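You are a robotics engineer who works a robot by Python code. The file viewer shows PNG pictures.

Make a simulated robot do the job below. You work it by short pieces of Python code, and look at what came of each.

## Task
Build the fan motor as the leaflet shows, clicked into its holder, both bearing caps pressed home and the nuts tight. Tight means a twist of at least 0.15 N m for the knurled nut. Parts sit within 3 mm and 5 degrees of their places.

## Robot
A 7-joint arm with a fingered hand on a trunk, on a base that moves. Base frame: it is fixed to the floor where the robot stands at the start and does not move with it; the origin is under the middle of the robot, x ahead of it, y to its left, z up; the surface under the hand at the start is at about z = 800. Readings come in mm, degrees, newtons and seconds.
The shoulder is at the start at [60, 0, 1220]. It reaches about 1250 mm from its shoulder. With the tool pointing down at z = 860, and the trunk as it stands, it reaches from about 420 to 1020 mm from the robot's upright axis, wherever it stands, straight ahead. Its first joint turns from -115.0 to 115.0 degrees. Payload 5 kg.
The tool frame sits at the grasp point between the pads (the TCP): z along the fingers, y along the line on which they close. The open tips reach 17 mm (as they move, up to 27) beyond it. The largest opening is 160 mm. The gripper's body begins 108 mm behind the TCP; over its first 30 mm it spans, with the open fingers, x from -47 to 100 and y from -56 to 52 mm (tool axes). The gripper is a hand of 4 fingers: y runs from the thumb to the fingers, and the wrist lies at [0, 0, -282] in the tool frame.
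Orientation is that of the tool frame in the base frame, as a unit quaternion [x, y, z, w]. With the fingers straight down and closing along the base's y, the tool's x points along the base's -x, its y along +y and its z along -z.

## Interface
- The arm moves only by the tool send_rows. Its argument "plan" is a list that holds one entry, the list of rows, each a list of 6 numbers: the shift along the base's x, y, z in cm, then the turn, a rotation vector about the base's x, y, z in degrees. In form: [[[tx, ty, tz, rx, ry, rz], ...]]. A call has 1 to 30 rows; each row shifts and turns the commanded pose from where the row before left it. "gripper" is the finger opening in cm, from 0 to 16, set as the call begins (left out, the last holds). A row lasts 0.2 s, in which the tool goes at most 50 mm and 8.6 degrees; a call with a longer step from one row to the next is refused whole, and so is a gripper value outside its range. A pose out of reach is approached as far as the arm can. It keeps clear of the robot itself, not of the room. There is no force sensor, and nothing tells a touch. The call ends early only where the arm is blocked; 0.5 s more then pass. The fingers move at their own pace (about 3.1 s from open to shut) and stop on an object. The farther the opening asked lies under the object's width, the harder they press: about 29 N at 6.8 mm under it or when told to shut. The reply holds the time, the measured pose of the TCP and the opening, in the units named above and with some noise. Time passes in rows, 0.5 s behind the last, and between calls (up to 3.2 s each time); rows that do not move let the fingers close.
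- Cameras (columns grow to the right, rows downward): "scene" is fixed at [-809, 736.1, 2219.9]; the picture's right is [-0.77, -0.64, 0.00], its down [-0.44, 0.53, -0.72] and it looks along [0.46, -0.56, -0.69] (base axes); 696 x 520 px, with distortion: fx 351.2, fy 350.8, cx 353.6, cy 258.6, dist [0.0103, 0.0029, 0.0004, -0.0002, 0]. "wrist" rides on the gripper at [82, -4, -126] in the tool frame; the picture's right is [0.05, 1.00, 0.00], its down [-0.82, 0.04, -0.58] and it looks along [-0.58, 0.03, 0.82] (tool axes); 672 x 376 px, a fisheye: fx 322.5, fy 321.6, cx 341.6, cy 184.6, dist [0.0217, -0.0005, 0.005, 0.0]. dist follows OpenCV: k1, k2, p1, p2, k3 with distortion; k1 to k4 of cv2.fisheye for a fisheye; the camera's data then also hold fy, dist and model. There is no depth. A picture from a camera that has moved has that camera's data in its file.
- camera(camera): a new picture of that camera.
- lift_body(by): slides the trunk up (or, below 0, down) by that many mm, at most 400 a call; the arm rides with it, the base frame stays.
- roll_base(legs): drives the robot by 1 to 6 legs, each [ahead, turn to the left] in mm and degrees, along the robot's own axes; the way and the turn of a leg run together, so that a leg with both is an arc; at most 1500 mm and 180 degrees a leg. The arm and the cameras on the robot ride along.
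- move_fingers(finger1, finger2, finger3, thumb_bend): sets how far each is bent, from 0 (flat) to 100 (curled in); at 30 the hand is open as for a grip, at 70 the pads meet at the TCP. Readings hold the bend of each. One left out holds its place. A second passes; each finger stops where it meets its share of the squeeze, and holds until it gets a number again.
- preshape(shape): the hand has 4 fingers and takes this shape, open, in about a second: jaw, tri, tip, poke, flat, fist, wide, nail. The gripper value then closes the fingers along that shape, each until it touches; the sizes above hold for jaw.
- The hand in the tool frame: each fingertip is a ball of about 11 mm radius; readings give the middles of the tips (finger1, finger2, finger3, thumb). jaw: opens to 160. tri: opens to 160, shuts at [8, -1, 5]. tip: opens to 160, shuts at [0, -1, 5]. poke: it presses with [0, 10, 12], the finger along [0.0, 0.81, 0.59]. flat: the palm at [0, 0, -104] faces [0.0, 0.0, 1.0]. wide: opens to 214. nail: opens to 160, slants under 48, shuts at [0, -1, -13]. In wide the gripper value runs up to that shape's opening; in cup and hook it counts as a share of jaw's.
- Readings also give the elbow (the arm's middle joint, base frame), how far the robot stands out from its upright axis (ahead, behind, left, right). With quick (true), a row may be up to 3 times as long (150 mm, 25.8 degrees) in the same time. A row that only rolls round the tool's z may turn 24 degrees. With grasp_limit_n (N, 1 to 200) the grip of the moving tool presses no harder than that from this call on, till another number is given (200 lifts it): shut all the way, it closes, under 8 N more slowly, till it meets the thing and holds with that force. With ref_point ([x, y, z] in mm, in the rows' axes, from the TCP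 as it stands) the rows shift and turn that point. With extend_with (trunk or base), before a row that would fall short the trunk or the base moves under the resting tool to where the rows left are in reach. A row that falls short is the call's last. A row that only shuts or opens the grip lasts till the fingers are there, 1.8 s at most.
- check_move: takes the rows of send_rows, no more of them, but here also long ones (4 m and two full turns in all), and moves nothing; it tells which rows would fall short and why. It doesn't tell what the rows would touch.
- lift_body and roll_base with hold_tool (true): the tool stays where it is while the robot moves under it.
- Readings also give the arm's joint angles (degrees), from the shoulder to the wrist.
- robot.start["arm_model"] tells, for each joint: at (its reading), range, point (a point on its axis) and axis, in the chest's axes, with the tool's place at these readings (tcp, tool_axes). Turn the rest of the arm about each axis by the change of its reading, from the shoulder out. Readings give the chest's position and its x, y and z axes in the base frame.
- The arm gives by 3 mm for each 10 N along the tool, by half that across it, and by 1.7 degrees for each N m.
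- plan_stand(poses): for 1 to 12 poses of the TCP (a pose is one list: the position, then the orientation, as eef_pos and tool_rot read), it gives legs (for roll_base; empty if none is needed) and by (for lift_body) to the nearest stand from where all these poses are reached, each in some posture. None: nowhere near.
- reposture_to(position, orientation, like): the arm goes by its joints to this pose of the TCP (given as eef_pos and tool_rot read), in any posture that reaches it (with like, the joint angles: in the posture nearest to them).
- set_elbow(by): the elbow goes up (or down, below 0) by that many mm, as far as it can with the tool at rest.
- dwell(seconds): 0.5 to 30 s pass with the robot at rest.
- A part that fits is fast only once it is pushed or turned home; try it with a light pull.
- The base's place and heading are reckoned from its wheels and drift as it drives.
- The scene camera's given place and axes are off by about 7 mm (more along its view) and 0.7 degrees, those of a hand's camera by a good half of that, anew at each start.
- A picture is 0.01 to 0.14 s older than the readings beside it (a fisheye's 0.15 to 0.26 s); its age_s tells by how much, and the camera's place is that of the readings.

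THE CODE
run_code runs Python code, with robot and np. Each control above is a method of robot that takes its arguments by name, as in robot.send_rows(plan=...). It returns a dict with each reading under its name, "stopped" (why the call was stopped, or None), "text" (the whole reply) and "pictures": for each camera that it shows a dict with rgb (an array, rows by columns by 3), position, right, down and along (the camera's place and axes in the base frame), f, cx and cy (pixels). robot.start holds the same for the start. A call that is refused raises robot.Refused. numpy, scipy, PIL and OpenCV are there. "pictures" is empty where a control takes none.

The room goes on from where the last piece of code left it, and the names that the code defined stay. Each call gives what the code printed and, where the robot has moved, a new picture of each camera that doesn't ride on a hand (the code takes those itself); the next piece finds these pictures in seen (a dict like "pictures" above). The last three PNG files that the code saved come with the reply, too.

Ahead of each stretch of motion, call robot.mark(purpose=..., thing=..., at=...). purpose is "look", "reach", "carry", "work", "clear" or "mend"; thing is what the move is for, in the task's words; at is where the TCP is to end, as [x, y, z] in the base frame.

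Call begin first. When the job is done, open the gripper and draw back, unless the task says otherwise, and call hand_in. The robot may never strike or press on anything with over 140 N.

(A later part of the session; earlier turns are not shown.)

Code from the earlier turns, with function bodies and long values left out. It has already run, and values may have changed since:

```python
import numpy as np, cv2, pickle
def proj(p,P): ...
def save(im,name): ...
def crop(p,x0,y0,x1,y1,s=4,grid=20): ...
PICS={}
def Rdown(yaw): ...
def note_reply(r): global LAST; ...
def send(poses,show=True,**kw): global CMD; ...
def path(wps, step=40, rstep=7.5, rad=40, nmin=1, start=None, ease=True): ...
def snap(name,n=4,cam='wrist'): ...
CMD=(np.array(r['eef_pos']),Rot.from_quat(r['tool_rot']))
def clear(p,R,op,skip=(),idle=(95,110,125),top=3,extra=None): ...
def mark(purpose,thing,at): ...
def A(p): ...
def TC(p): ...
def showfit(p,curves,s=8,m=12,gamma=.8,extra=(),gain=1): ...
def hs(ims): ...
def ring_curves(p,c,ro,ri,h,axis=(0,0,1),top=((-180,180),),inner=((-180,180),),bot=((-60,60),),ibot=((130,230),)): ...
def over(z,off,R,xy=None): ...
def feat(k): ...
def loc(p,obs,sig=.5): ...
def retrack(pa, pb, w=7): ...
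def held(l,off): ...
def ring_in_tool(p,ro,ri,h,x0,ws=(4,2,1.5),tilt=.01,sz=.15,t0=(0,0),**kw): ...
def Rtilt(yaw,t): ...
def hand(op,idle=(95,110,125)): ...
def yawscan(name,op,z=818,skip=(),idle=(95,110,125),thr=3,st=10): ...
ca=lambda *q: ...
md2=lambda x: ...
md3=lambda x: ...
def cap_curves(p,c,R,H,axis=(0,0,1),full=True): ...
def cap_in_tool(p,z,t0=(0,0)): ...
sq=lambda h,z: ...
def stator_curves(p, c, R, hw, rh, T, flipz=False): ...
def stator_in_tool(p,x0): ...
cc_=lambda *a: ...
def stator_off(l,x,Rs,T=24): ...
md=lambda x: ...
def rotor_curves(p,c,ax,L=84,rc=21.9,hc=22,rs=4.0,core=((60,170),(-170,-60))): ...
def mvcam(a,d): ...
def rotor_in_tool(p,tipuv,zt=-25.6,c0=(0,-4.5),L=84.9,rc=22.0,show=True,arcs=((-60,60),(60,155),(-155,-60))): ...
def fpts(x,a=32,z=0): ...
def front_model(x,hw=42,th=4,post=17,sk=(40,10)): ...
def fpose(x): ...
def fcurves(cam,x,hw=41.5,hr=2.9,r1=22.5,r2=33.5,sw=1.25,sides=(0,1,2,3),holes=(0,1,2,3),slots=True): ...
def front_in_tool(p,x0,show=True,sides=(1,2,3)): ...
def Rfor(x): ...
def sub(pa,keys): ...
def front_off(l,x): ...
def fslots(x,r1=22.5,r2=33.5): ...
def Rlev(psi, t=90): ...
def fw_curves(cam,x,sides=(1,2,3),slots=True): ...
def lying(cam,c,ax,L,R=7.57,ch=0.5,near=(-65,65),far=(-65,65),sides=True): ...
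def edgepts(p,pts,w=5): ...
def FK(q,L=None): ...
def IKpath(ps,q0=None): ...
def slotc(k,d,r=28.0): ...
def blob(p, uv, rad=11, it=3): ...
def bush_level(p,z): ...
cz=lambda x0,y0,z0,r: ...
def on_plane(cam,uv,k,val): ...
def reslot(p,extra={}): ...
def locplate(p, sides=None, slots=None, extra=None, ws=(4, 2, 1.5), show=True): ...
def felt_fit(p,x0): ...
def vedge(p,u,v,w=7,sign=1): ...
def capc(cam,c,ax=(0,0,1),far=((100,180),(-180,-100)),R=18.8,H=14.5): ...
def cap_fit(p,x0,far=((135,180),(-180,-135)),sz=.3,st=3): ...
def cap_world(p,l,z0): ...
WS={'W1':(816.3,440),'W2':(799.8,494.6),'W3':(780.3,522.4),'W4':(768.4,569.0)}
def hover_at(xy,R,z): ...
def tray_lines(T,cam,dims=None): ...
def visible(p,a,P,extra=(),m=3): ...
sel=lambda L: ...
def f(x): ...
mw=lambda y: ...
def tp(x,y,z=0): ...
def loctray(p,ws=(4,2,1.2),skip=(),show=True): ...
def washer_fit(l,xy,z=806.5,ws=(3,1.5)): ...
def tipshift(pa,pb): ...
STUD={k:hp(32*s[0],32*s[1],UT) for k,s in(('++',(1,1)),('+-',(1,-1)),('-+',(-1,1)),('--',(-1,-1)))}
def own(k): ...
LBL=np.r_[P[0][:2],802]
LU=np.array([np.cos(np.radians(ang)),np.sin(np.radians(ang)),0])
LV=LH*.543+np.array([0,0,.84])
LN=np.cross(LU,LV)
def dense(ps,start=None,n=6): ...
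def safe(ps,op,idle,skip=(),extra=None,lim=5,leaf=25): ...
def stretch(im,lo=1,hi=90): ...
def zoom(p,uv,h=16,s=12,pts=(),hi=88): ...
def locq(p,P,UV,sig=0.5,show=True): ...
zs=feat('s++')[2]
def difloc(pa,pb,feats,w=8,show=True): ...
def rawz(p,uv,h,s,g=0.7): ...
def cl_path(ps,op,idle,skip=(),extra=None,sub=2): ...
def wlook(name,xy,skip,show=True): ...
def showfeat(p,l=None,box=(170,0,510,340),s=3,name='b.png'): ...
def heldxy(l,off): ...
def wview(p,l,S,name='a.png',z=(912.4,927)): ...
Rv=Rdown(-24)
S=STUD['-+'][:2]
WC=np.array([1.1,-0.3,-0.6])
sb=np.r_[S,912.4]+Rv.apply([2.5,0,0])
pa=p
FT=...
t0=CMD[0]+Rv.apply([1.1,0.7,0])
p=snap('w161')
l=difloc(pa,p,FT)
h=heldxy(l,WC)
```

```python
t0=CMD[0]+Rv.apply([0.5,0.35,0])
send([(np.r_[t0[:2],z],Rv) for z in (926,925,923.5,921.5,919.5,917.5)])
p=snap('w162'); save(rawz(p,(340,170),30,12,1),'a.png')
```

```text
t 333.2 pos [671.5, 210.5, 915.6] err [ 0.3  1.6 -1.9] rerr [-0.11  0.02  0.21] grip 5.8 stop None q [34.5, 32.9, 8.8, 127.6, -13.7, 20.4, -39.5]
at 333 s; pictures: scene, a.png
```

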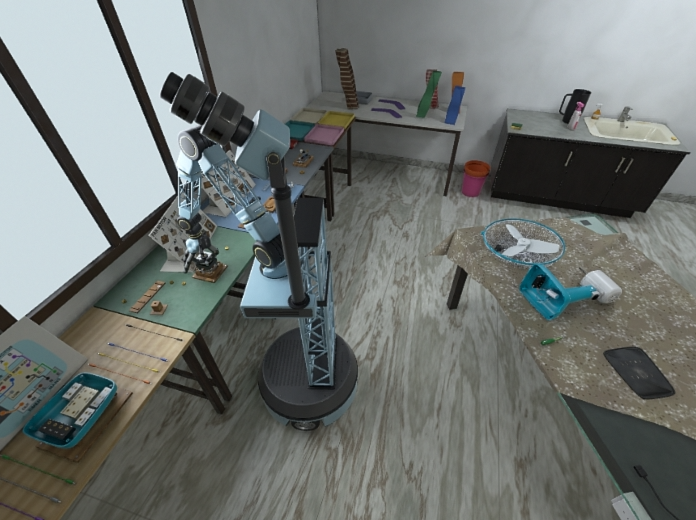

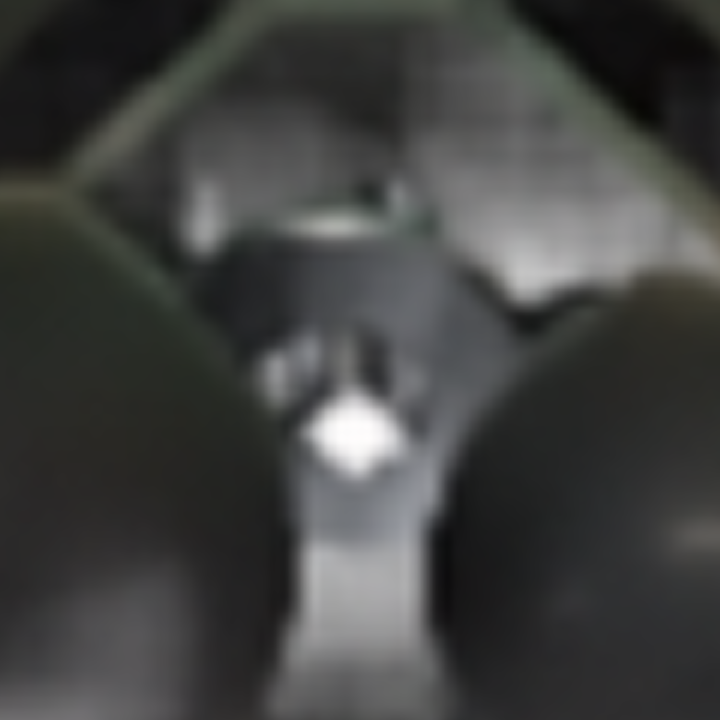

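```python
def cl2(q,R,op,idle,skip=()):
    c=clear(q,R,op,skip=skip,idle=idle,top=60); return c[0],[x for x,n in c if n=='leaflet'][0]
k='+-'
for y in (-20,-12,-5,0,5,-200,-185,-170): print(y,[cl2(np.r_[STUD[k][:2],z],Rdown(y),12,idle,('stud%d'%own(k),'fplate','coil')) for z,idle in((917,(100,)),(917,(125,)),(950,(125,)))])
for y in (-60,-65.4,-70): print(y,cl2(np.r_[WS['W1'],806],Rdown(y),10,(100,125),('tray',)))
print(LBL,LU,LV,LN)
```

```text
-20 [((17.1, 'fcap'), 25.6), ((17.1, 'fcap'), 17.2), ((31.0, 'fcap'), 35.1)]
-12 [((16.7, 'fcap'), 29.4), ((16.7, 'fcap'), 25.1), ((29.9, 'fcap'), 42.1)]
-5 [((14.7, 'fcap'), 34.8), ((14.7, 'fcap'), 37.1), ((28.4, 'shaft'), 52.7)]
0 [((13.2, 'fcap'), 40.7), ((13.2, 'fcap'), 46.9), ((26.8, 'shaft'), 61.7)]
5 [((11.4, 'fcap'), 47.7), ((11.4, 'fcap'), 57.0), ((24.9, 'shaft'), 71.4)]
-200 [((17.1, 'fcap'), 90.9), ((17.1, 'fcap'), 90.9), ((30.8, 'shaft'), 108.8)]
-185 [((12.5, 'fcap'), 96.2), ((12.5, 'fcap'), 96.2), ((26.1, 'shaft'), 114.2)]
-170 [((7.2, 'fcap'), 103.2), ((7.2, 'fcap'), 103.2), ((20.5, 'shaft'), 121.2)]
-60 ((3.9, 'rail4'), 70.0)
-65.4 ((2.6, 'rail4'), 70.0)
-70 ((1.5, 'rail4'), 70.0)
[785.14849294 255.76501125 802.        ] [ 0.63716971 -0.77072353  0.        ] [0.41850288 0.34598315 0.84      ] [-0.64740777 -0.53522256  0.543     ]
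at 333 s; pictures: none, as the robot has not moved
```

```python
q=CMD[0].copy()
mark('clear','steel washer',q+[0,6,32])
send([(q,Rv)]*2+[(q+[0,0,3],Rv),(q+[0,0,11],Rv),(q+[0,1,22],Rv),(q+[0,6,32],Rv)],gripper=1.1)
p=snap('w163'); save(rawz(p,(335,145),50,7,1),'b.png')
```

```text
t 335.5 pos [670.8, 215.9, 948.1] err [-0.4  1.  -1.4] rerr [-0.11  0.02  0.21] grip 10.9 stop None q [35.1, 29.3, 10.3, 127.6, -12.5, 24.0, -40.0]
at 336 s; pictures: scene, b.png
```

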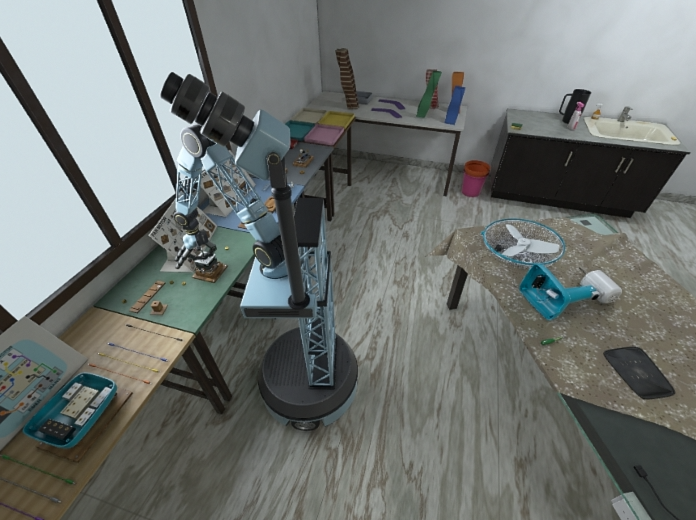

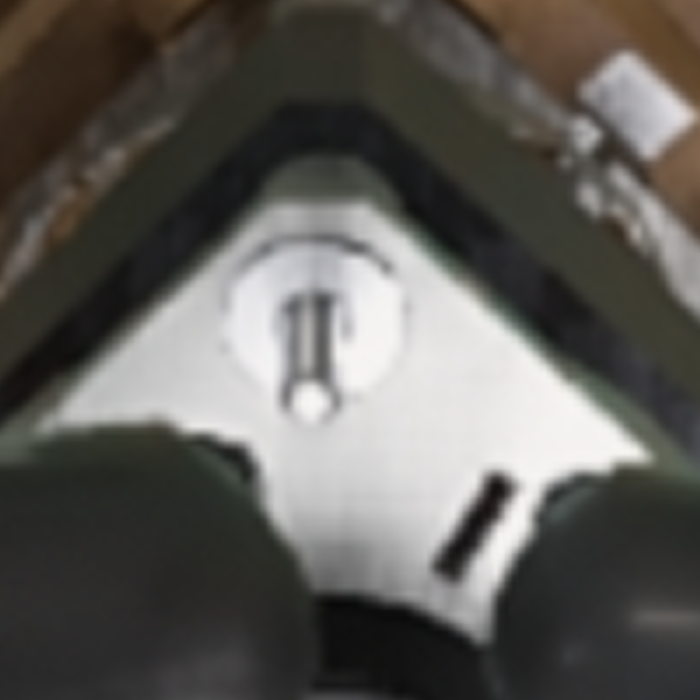

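```python
R1=Rdown(-63)
goal=hover_at(WS['W1'],R1,821)
ps=path([(np.array([690,300,962.]),Rdown(-28)),(goal+[-18,-8,50],Rdown(-58)),(goal+[0,0,14],R1),(goal,R1)],step=42,rstep=7.5,rad=45)
safe(ps,11,(125,))
mark('reach','steel washer',np.r_[goal[:2],806.5])
send(ps)
p,y,w=wlook('w164',WS['W1'],('W4','W3','W2'))
```

```text
9 rows [(9.9, 'rail4'), (14.0, 'tray'), (19.9, 'rail3'), (22.5, 'stud1'), (26.4, 'nutC')]
t 337.8 pos [816.9, 437.3, 817.6] err [-0.2  1.2 -3.4] rerr [-0.16 -0.04  0.17] grip 10.9 stop None q [11.7, 55.8, -0.5, 91.3, 0.5, 33.0, 1.4]
fit [-0.78 -1.85  3.88  0.04  0.02  0.12] sd [0.13 0.1  0.31 0.19 0.17 0.12] used 42/42 rms 0.20
fit [816.09 435.86] sd [0.06 0.06] used 50/50 rms 0.40
washer [816.09 435.86] tcp [815.75 435.26 821.79] washer in tool [ 0.42  0.6  15.29]
at 338 s; pictures: scene, a.png
```

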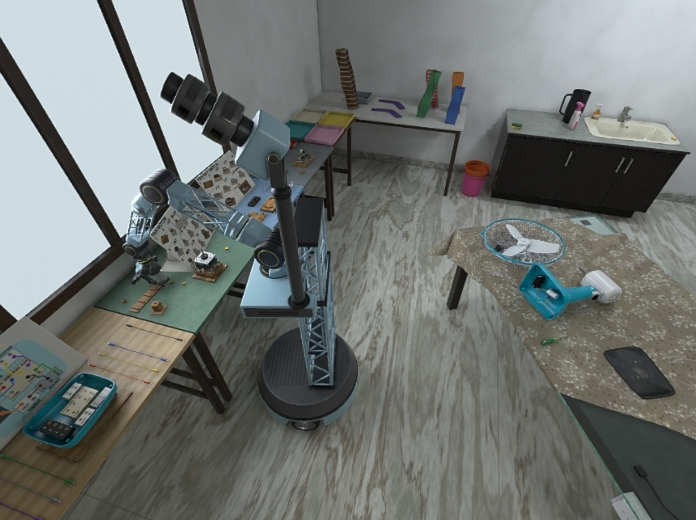

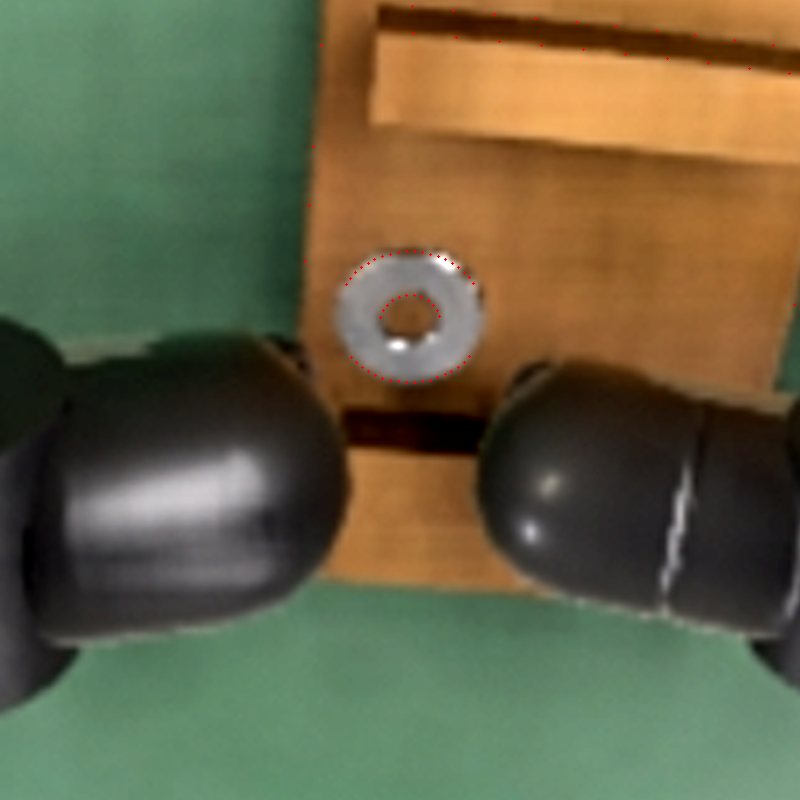

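```python
pa=p
d=CMD[1].apply([0.3,1.2,0]); t0=CMD[0][:2]+d[:2]; z0=CMD[0][2]; zf=z0-w[2]+0.2
send([(np.r_[t0,z],R1) for z in (z0-5,z0-10,zf+2,zf)])
p,y,w=wlook('w165',y,('W4','W3','W2')); print(tipshift(pa,p))
```

```text
t 338.9 pos [819.2, 437.9, 807.3] err [1.2 1.  1.4] rerr [-0.02 -0.26  0.17] grip 11.6 stop None q [11.7, 57.1, -0.5, 90.8, 0.5, 32.0, 1.4]
fit [-1.25 -2.15 -0.29  0.56  0.03 -0.04] sd [0.15 0.07 0.29 0.27 0.18 0.13] used 39/39 rms 0.24
fit [816.3  436.34] sd [0.08 0.07] used 49/50 rms 0.48
washer [816.3  436.34] tcp [817.45 435.72 806.17] washer in tool [ 1.08 -0.74 -0.33]
[array([-0.18,  0.22]), array([-0.03, -0.03]), array([-0.61,  0.58]), array([-0.13, -0.04])]
at 339 s; pictures: scene, a.png
```

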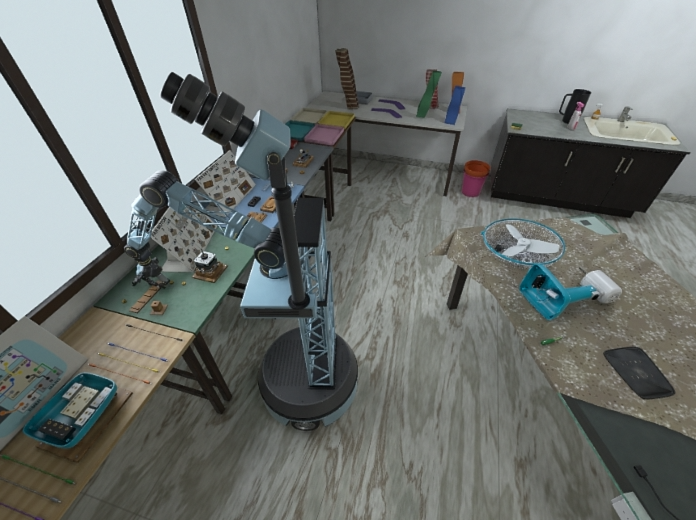

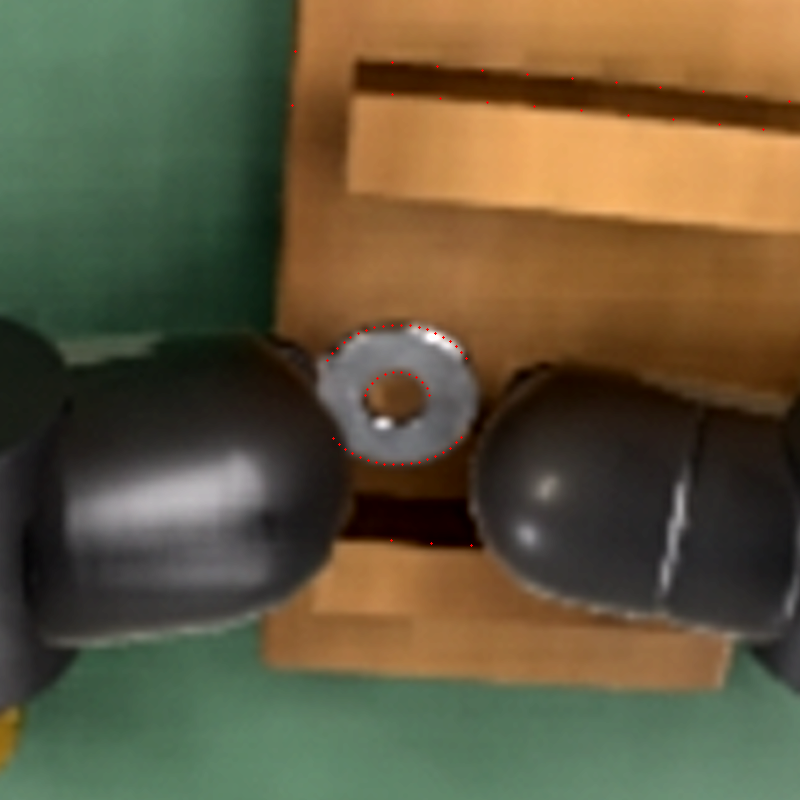

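```python
q=CMD[0].copy()
send([(q,R1)]*3+[(q+[0,0,dz],R1) for dz in (4,11,19,27,33)],gripper=0,grasp_limit_n=5)
p=snap('w166'); print(LAST['fingertips'])
save(np.hstack([zoom(PICS['w158'],(339,168),26,9,hi=90),zoom(p,(339,168),26,9,hi=90)]),'a.png')
save(crop(p,0,0,672,376,1.5,0),'b.png') if False else None
```

```text
t 341.0 pos [818.2, 437.6, 837.6] err [ 0.2  0.7 -1.3] rerr [-0.12 -0.2   0.17] grip 7.8 stop None q [11.7, 54.1, -0.6, 91.8, 0.5, 33.9, 1.4]
[[29.3, 100.1, 2.5], [-0.2, 14.0, -12.0], [-29.4, 100.7, 1.1], [-0.7, -17.5, -14.5]]
at 341 s; pictures: scene, a.png
```

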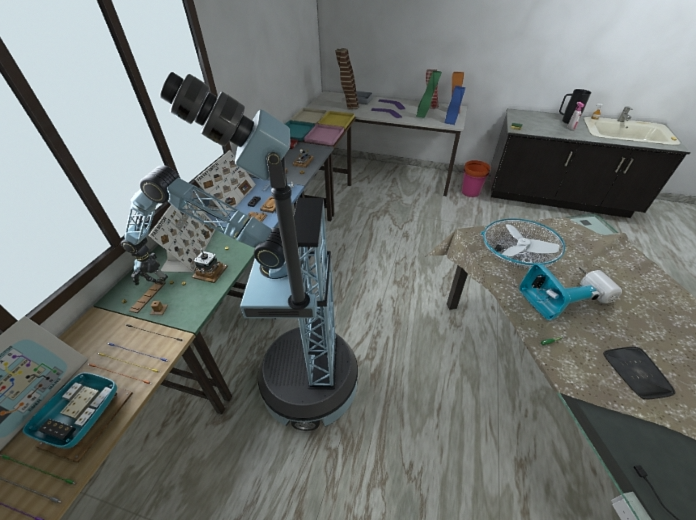

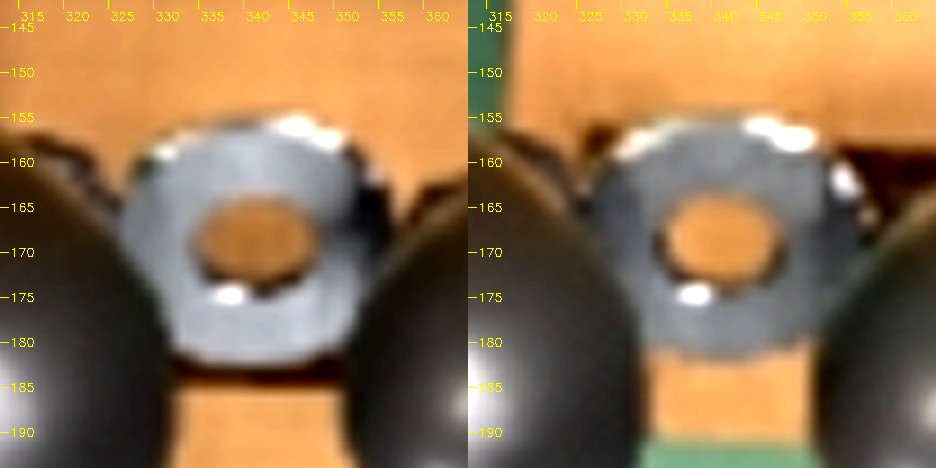

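```python
WC=np.array([1.2,-0.1,-0.6]); Rv=Rdown(-8)
S=STUD['+-'][:2]
goal=np.r_[S,936]-Rv.apply(WC)+[0.3,-1.0,0]; goal[2]=936
ps=path([(CMD[0]+[-20,-10,35],Rdown(-55)),(np.array([735,320,960.]),Rdown(-18)),(np.r_[goal[0]-1,goal[1]+25,975],Rv),(np.r_[goal[:2],952],Rv),(goal,Rv)],step=36,rstep=7.5,rad=40)
safe(ps,8,(95,110))
mark('carry','steel washer',np.r_[S,917])
send(ps)
p=snap('w167'); showfeat(p)
l=locplate(p,extra=[(WC,9)],ws=(4,2,1.2)); held(l,WC); print(S)
wview(p,l,S)
```

```text
12 rows [(9.8, 'stud2'), (13.4, 'shaft'), (21.9, 'fplate'), (23.0, 'fcap'), (27.0, 'stud3')]
t 343.9 pos [756.6, 177.2, 933.0] err [-0.5  0.2 -3. ] rerr [-0.11  0.12 -0.15] grip 7.7 stop None q [43.8, 36.3, 14.3, 116.3, -17.5, 29.6, -57.9]
fit [-0.7  -0.59  3.57  0.05  0.07  0.33] sd [0.09 0.09 0.16 0.15 0.16 0.06] used 85/85 rms 0.27
held point [754.45 176.77 937.53] from axis [ 41.25 -17.08] in holder axes [ 30.4 -32.7] tilt [0.2  0.03]
[755.61251817 178.0691775 ]
at 344 s; pictures: scene, b.png, a.png
```

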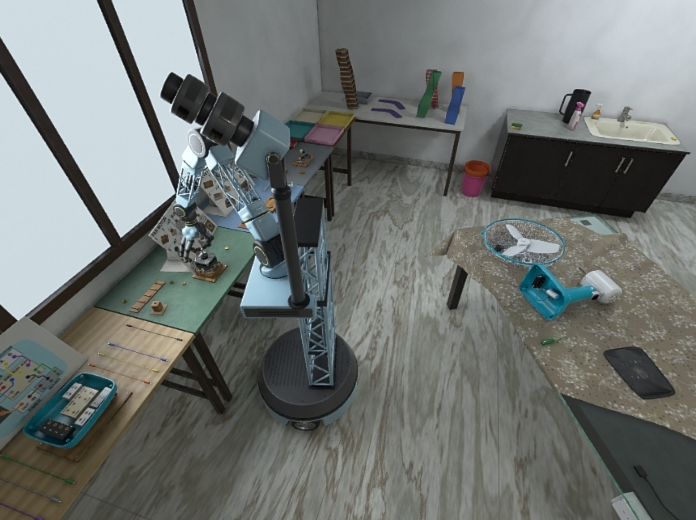

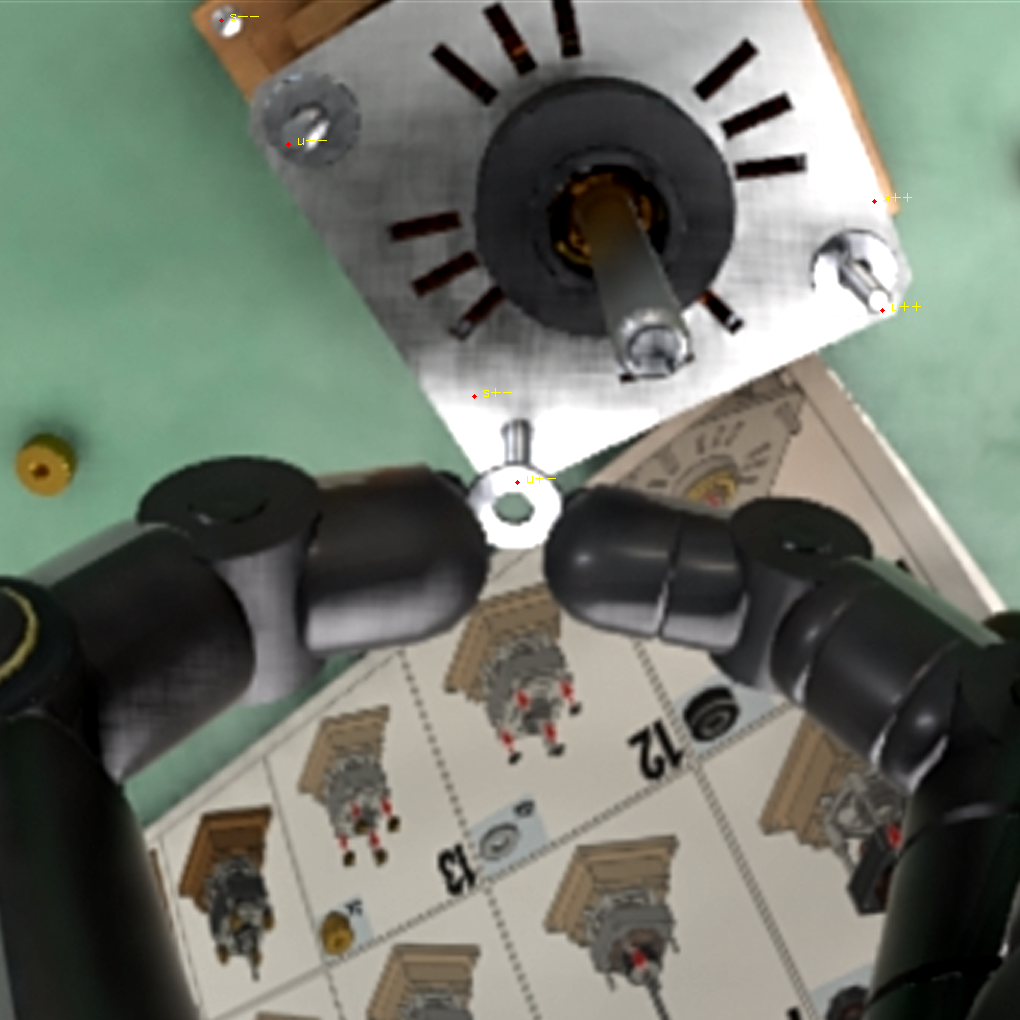

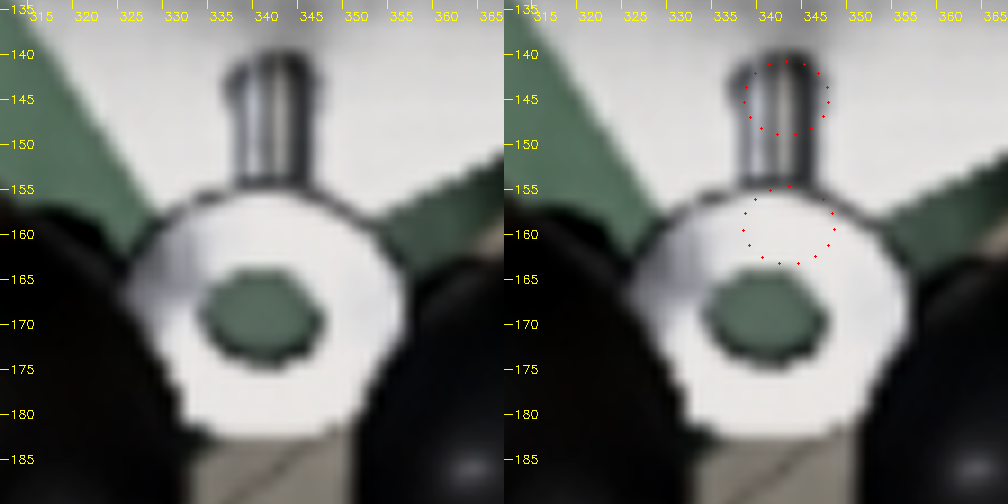

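```python
WC=np.array([1.1,0.05,-0.6]); S=STUD['+-'][:2]+Rv.apply([0.7,-0.45,0])[:2]
t0=CMD[0]+Rv.apply([0.2,0.6,0])
send([(np.r_[t0[:2],z],Rv) for z in (933.5,930,927.8)])
p=snap('w168'); l=locplate(p,extra=[(WC,9)],ws=(3,2,1.2)); held(l,WC)
h=heldxy(l,WC); print('tool offset to stud',Rv.inv().apply(np.r_[S-h[:2],0]).round(2))
wview(p,l,S)
```

```text
t 344.7 pos [756.4, 178.6, 924.8] err [-0.6  1.  -3. ] rerr [-0.11  0.12 -0.26] grip 7.7 stop None q [43.3, 37.1, 13.8, 116.3, -17.8, 28.8, -57.4]
fit [-0.8  -0.99  3.39 -0.05 -0.09  0.37] sd [0.07 0.07 0.14 0.15 0.16 0.06] used 82/83 rms 0.27
held point [755.21 177.31 929.2 ] from axis [ 42.01 -16.53] in holder axes [ 31.32 -32.52] tilt [0.01 0.2 ]
tool offset to stud [0.4  0.36 0.  ]
at 345 s; pictures: scene, a.png
```

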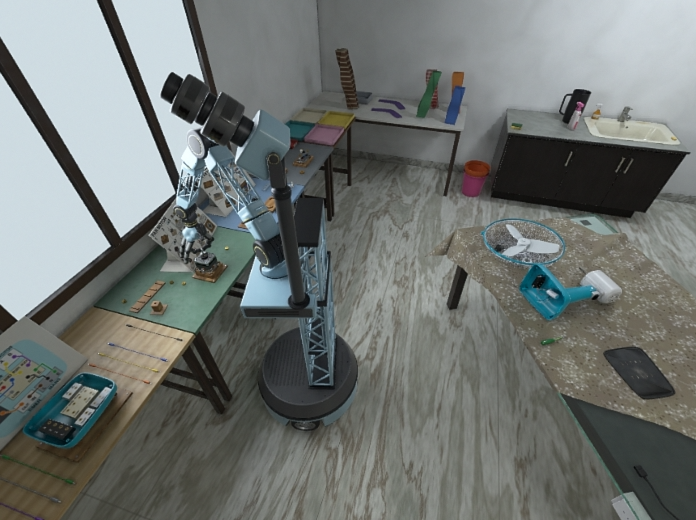

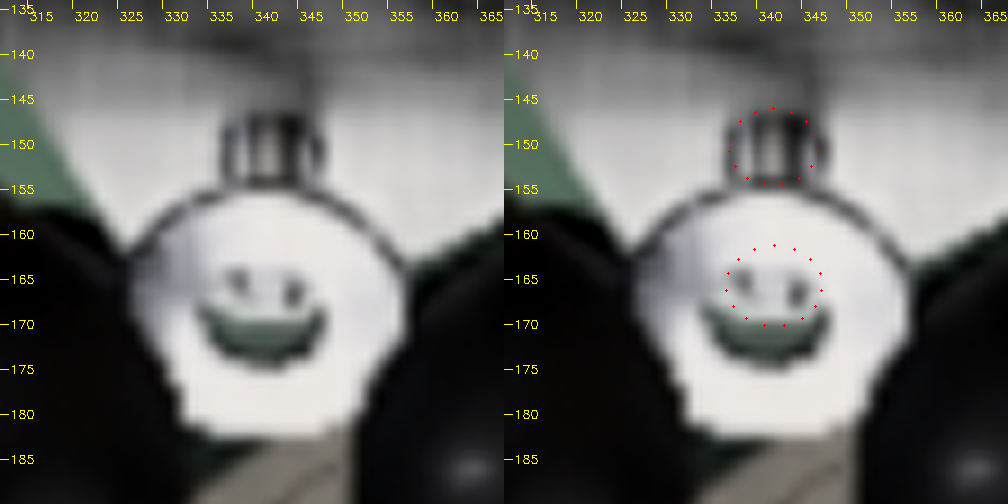

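```python
t0=CMD[0]+Rv.apply([0.4,0.15,0])
send([(np.r_[t0[:2],z],Rv) for z in (926.7,925.3,923.7,921.5,919.3,917)])
p=snap('w169'); save(rawz(p,(340,170),30,12,1),'a.png')
```

```text
t 346.2 pos [756.9, 178.8, 915.7] err [ 0.3  1.  -1.3] rerr [-0.11  0.12 -0.15] grip 3.8 stop None q [42.8, 38.0, 13.4, 116.3, -18.1, 27.9, -57.1]
at 346 s; pictures: scene, a.png
```

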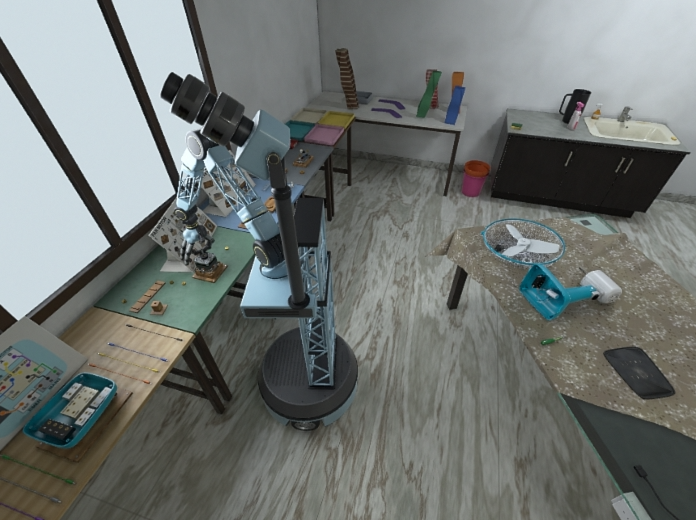

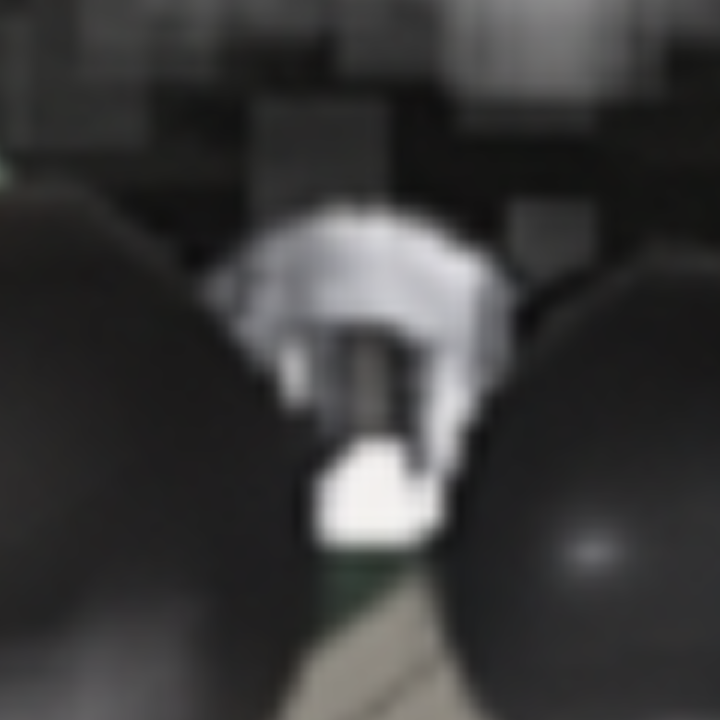

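```python
q=CMD[0].copy()
ps=[(q,Rv)]*2+[(q+[0,0,3],Rv),(q+[0,0,11],Rv),(q+[0,0,22],Rv),(q+[1,-2,33],Rv)]
safe(ps,26,(110,125),skip=('stud%d'%own('+-'),),lim=3)
mark('clear','steel washer',ps[-1][0])
send(ps,gripper=2.6)
p=snap('w170'); showfeat(p)
print(LAST['fingertips'])
```

```text
6 rows [(4.7, 'fplate'), (12.8, 'coil'), (18.1, 'fcap'), (22.3, 'stud3'), (22.5, 'fseat')]
t 349.0 pos [757.7, 177.4, 948.8] err [ 0.1  1.6 -1.2] rerr [-0.11  0.12 -0.15] grip 26.9 stop None q [44.2, 34.8, 14.8, 116.4, -16.9, 30.9, -58.3]
[[29.6, 121.9, -11.9], [0.1, 24.0, -11.9], [-29.6, 123.3, -14.3], [-0.1, -26.2, -13.6]]
at 349 s; pictures: scene, b.png
```

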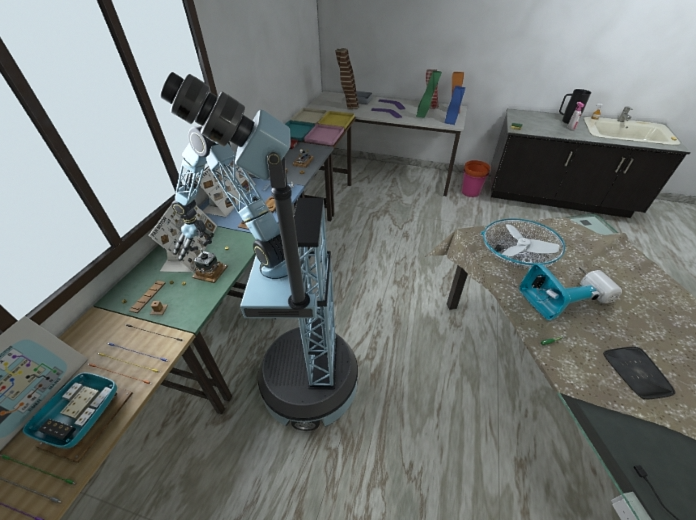

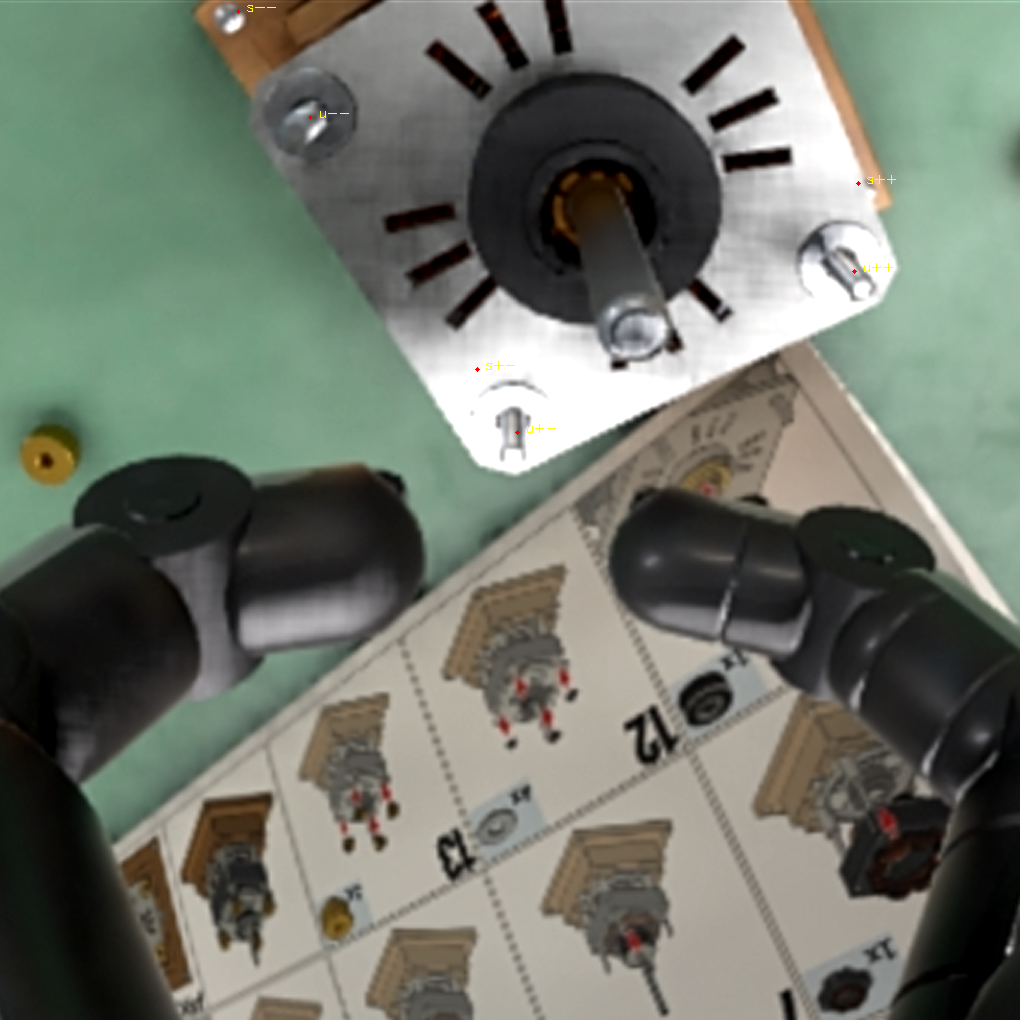

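```python
im=stretch(crop(p,205,215,385,335,6,0),1,99.5); save(np.ascontiguousarray(im[::-1,::-1]),'a.png')
ims=[]
NUT={'A':(806.5,19.8),'B':(735,340.4),'C':(792.3,380.2),'D':(849,606)}
for nm,pp in PICS.items():
    if not nm.startswith('w'): continue
    try: a=A(pp)
    except Exception: continue
    for k,xy in NUT.items():
        X=np.r_[xy,807.]; u=proj(a,X)[0]; dv=X-a['position']; d=np.linalg.norm(dv)
        if 25<u[0]<647 and 25<u[1]<351 and dv@a['along']>0: ims.append((round(d),round(np.degrees(np.arccos(-dv[2]/d))),nm,k,u.round().tolist()))
print(sorted(ims)[:25]); print(sorted(ims,key=lambda t:-t[1]/t[0])[:15])
```

```text
[(134, 20, 'w83', 'B', [381.0, 91.0]), (135, 21, 'w84', 'B', [380.0, 91.0]), (138, 23, 'w38', 'C', [397.0, 100.0]), (138, 24, 'w37', 'C', [398.0, 104.0]), (140, 26, 'w83', 'C', [214.0, 71.0]), (141, 26, 'w84', 'C', [213.0, 72.0]), (157, 31, 'w91', 'D', [503.0, 67.0]), (158, 31, 'w90', 'D', [502.0, 67.0]), (160, 39, 'w149', 'D', [553.0, 80.0]), (162, 39, 'w44', 'B', [109.0, 37.0]), (163, 38, 'w148', 'D', [549.0, 79.0]), (166, 38, 'w45', 'B', [110.0, 36.0]), (170, 16, 'w82', 'B', [374.0, 66.0]), (170, 19, 'w39', 'C', [389.0, 77.0]), (174, 21, 'w82', 'C', [239.0, 50.0]), (176, 44, 'w138', 'D', [510.0, 176.0]), (176, 44, 'w38', 'B', [482.0, 190.0]), (176, 45, 'w137', 'D', [511.0, 177.0]), (177, 44, 'w136', 'D', [511.0, 176.0]), (177, 44, 'w37', 'B', [482.0, 193.0]), (180, 36, 'w43', 'B', [126.0, 31.0]), (180, 44, 'w135', 'D', [509.0, 171.0]), (181, 46, 'w165', 'C', [247.0, 227.0]), (185, 26, 'w92', 'D', [478.0, 53.0]), (185, 33, 'w150', 'D', [523.0, 61.0])]
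[(198, 51, 'w116', 'B', [394.0, 266.0]), (199, 51, 'w117', 'B', [392.0, 264.0]), (176, 45, 'w137', 'D', [511.0, 177.0]), (224, 57, 'w108', 'A', [639.0, 147.0]), (181, 46, 'w165', 'C', [247.0, 227.0]), (214, 54, 'w165', 'B', [144.0, 230.0]), (223, 56, 'w116', 'C', [496.0, 265.0]), (176, 44, 'w38', 'B', [482.0, 190.0]), (224, 56, 'w107', 'A', [640.0, 146.0]), (224, 56, 'w117', 'C', [494.0, 262.0]), (176, 44, 'w138', 'D', [510.0, 176.0]), (177, 44, 'w37', 'B', [482.0, 193.0]), (177, 44, 'w136', 'D', [511.0, 176.0]), (226, 56, 'w109', 'A', [635.0, 146.0]), (226, 56, 'w157', 'C', [252.0, 289.0])]
at 349 s; pictures: a.png
```

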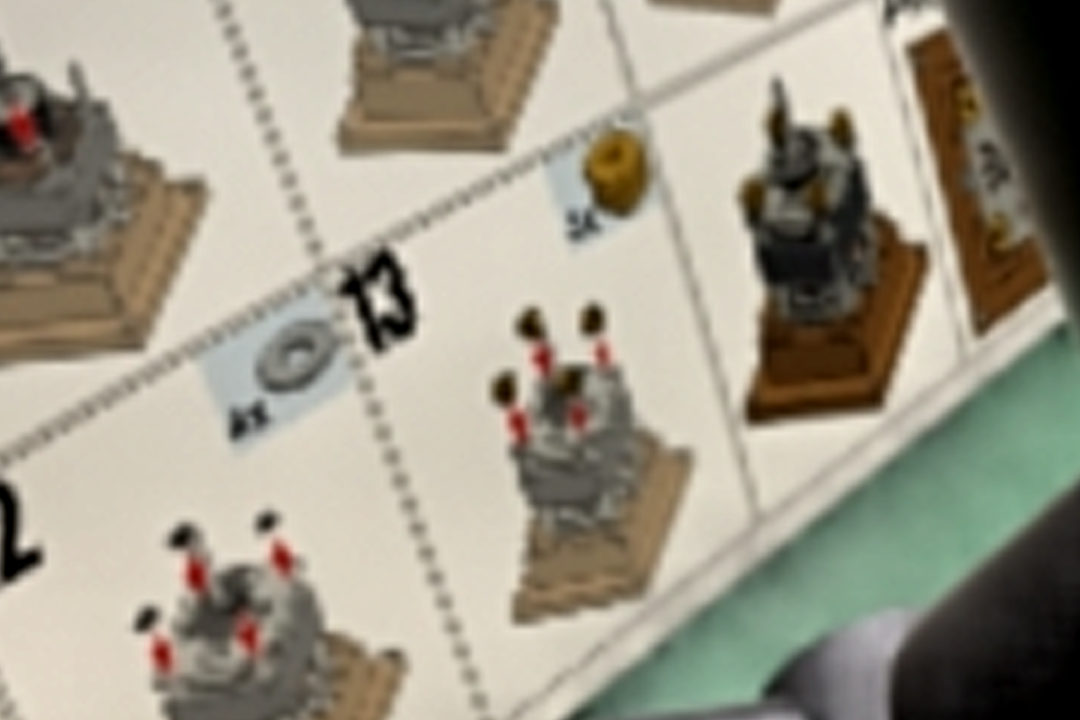

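```python
L=[('w83','B'),('w38','C'),('w149','D'),('w116','B'),('w137','D'),('w108','A'),('w165','C'),('w38','B')]
ims=[]
for nm,k in L:
    pp=PICS[nm]; u=proj(A(pp),np.r_[NUT[k],807.])[0]
    ims.append(stretch(crop(pp,int(u[0])-32,int(u[1])-32,int(u[0])+32,int(u[1])+32,5,0),1,99.5)[:320,:320])
ims=[cv2.copyMakeBorder(i,0,320-i.shape[0],0,320-i.shape[1],cv2.BORDER_CONSTANT) for i in ims]
save(np.vstack([np.hstack(ims[:4]),np.hstack(ims[4:])]),'a.png')
```

```text
at 349 s; pictures: a.png
```

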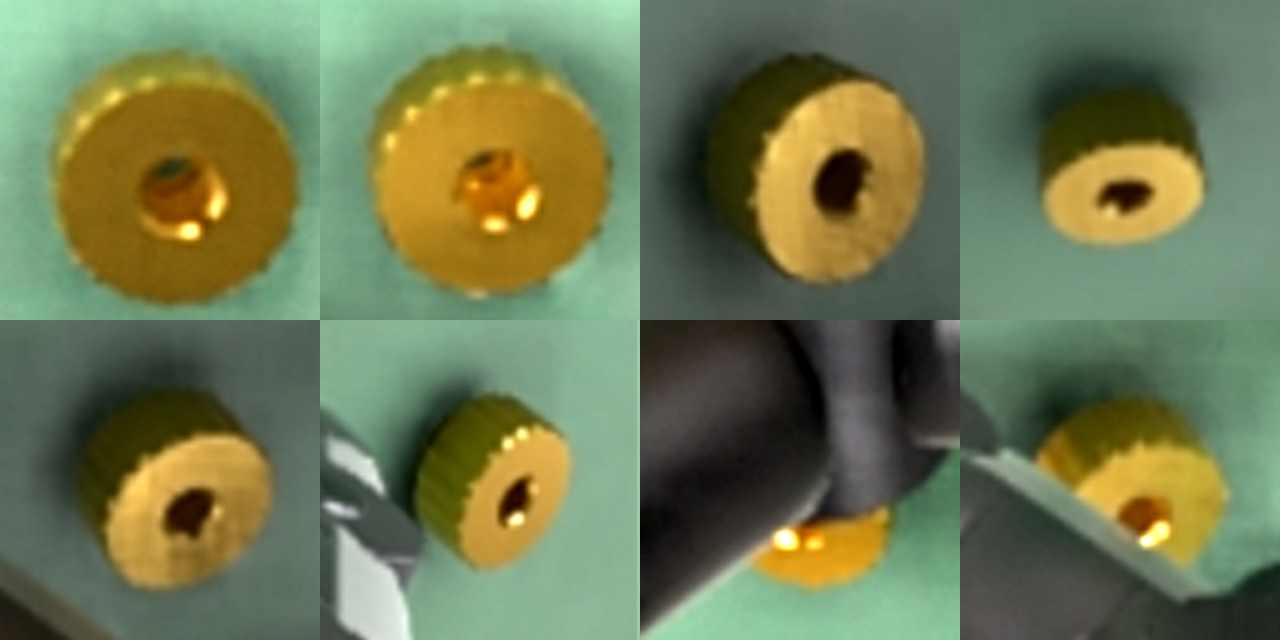

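```python
print('hand model',hand(26,(125,)).round(0)[:60].tolist())
k='+-'
for y in range(-150,-255,-10): print(y,[cl2(np.r_[STUD[k][:2],z],Rdown(y),op,idle,('stud%d'%own(k),'fplate','coil'))[0] for z,op,idle in((915,19,(100,)),(915,27,(125,)),(922,27,(125,)),(928,27,(125,)))])
for y in (-130,-150,-160): print(y,cl2(np.r_[NUT['A'],802],Rdown(y),27,(100,125),('nutA',)))
Rn=Rdown(-155)
goal=hover_at(NUT['A'],Rn,832)
for vz in (975,990,1005):
  for yy in (-40,-60):
    ps=path([(np.array([752,150,vz],float),Rdown(yy)),(np.array([770,60,935.]),Rdown(-125)),(goal+[-3,3,25],Rn),(goal,Rn)],step=42,rstep=8.2,rad=40)
    print(vz,yy,len(ps),cl_path(ps,27,(125,)))
```

```text
hand model [[0.0, 24.0, -12.0, 10.0], [0.0, 29.0, -15.0, 11.0], [0.0, 35.0, -17.0, 12.0], [0.0, 41.0, -20.0, 12.0], [0.0, 47.0, -22.0, 13.0], [0.0, 47.0, -22.0, 13.0], [0.0, 52.0, -30.0, 13.0], [0.0, 57.0, -38.0, 14.0], [0.0, 62.0, -46.0, 14.0], [0.0, 67.0, -54.0, 14.0], [0.0, 67.0, -54.0, 14.0], [0.0, 61.0, -68.0, 14.0], [0.0, 54.0, -81.0, 15.0], [0.0, 48.0, -94.0, 16.0], [0.0, 42.0, -108.0, 16.0], [0.0, -26.0, -14.0, 13.0], [0.0, -31.0, -16.0, 14.0], [0.0, -36.0, -18.0, 14.0], [0.0, -42.0, -20.0, 14.0], [0.0, -47.0, -22.0, 15.0], [0.0, -47.0, -22.0, 15.0], [0.0, -51.0, -31.0, 16.0], [0.0, -56.0, -40.0, 16.0], [0.0, -60.0, -50.0, 17.0], [0.0, -65.0, -60.0, 18.0], [0.0, -65.0, -60.0, 18.0], [0.0, -59.0, -75.0, 18.0], [0.0, -52.0, -90.0, 18.0], [0.0, -46.0, -105.0, 18.0], [0.0, -40.0, -120.0, 18.0], [-4.0, 18.0, -1.0, 2.0], [0.0, 18.0, -1.0, 2.0], [4.0, 18.0, -1.0, 2.0], [-4.0, -18.0, -1.0, 2.0], [0.0, -18.0, -1.0, 2.0], [4.0, -18.0, -1.0, 2.0], [-30.0, 125.0, -15.0, 11.0], [-30.0, 118.0, -25.0, 12.0], [-30.0, 110.0, -35.0, 12.0], [-30.0, 103.0, -45.0, 13.0], [-30.0, 95.0, -55.0, 13.0], [-30.0, 88.0, -65.0,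 14.0], [-30.0, 88.0, -65.0, 14.0], [-30.0, 76.0, -75.0, 14.0], [-30.0, 65.0, -86.0, 15.0], [-30.0, 53.0, -97.0, 16.0], [-30.0, 42.0, -108.0, 16.0], [30.0, 125.0, -15.0, 11.0], [30.0, 118.0, -25.0, 12.0], [30.0, 110.0, -35.0, 12.0], [30.0, 103.0, -45.0, 13.0], [30.0, 95.0, -55.0, 13.0], [30.0, 88.0, -65.0, 14.0], [30.0, 88.0, -65.0, 14.0], [30.0, 76.0, -75.0, 14.0], [30.0, 65.0, -86.0, 15.0], [30.0, 53.0, -97.0, 16.0], [30.0, 42.0, -108.0, 16.0], [-30.0, -35.0, -126.0, 22.0], [-30.0, 0.0, -126.0, 22.0]]
-150 [(-3.0, 'fcap'), (-3.0, 'fcap'), (0.2, 'fcap'), (4.3, 'fcap')]
-160 [(2.4, 'fcap'), (2.0, 'stud3'), (4.4, 'fcap'), (7.5, 'fcap')]
-170 [(7.2, 'fcap'), (5.9, 'stud3'), (8.6, 'fcap'), (11.2, 'fcap')]
-180 [(11.2, 'fcap'), (12.0, 'fcap'), (12.9, 'fcap'), (15.1, 'fcap')]
-190 [(14.9, 'fcap'), (16.3, 'fcap'), (17.1, 'fcap'), (19.0, 'fcap')]
-200 [(18.5, 'fcap'), (20.4, 'fcap'), (21.1, 'fcap'), (22.8, 'fcap')]
-210 [(16.9, 'fcap'), (18.1, 'fcap'), (18.6, 'fcap'), (20.3, 'fcap')]
-220 [(13.4, 'fcap'), (14.0, 'fcap'), (14.6, 'fcap'), (16.5, 'fcap')]
-230 [(9.4, 'fcap'), (8.6, 'stud0'), (10.6, 'fcap'), (12.8, 'fcap')]
-240 [(4.5, 'fcap'), (4.4, 'stud0'), (6.5, 'fcap'), (9.3, 'fcap')]
-250 [(-0.9, 'fcap'), (-1.0, 'fcap'), (2.1, 'fcap'), (6.2, 'fcap')]
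-130 ((66.7, 'hbase'), 72.2)
-150 ((61.9, 'hbase'), 91.0)
-160 ((61.8, 'hbase'), 93.6)
975 -40 20 (18.7, 44.9)
975 -60 20 (18.7, 42.2)
990 -40 20 (18.7, 45.9)
990 -60 20 (18.7, 43.5)
1005 -40 20 (18.7, 46.5)
1005 -60 20 (18.7, 44.7)
at 349 s; pictures: none, as the robot has not moved
```

```python
ps=path([(np.array([754,150,978.]),Rdown(-42)),(np.array([775,60,925.]),Rdown(-122)),(goal+[-3,3,22],Rn),(goal,Rn)],step=42,rstep=8.2,rad=40)
safe(ps,27,(125,))
mark('reach','knurled nut',np.r_[goal[:2],802])
send(ps)
p=snap('w171'); a=A(p)
save(stretch(crop(p,240,60,440,260,4,0),1,99.5),'a.png')
print(proj(a,np.array([np.r_[NUT['A'],z] for z in (800,813)])))
```

```text
20 rows [(18.7, 'nutA'), (26.4, 'stud2'), (31.9, 'fcap'), (32.8, 'shaft'), (38.3, 'fplate')]
t 353.6 pos [805.1, 18.3, 829.7] err [-2.   1.  -2.3] rerr [-0.05  0.22  0.18] grip 26.9 stop None q [34.5, 50.1, -16.3, 107.7, 28.5, 26.4, 34.7]
[[339.2521792  137.7618409 ]
 [339.24982165 149.63922609]]
at 354 s; pictures: scene, a.png
```

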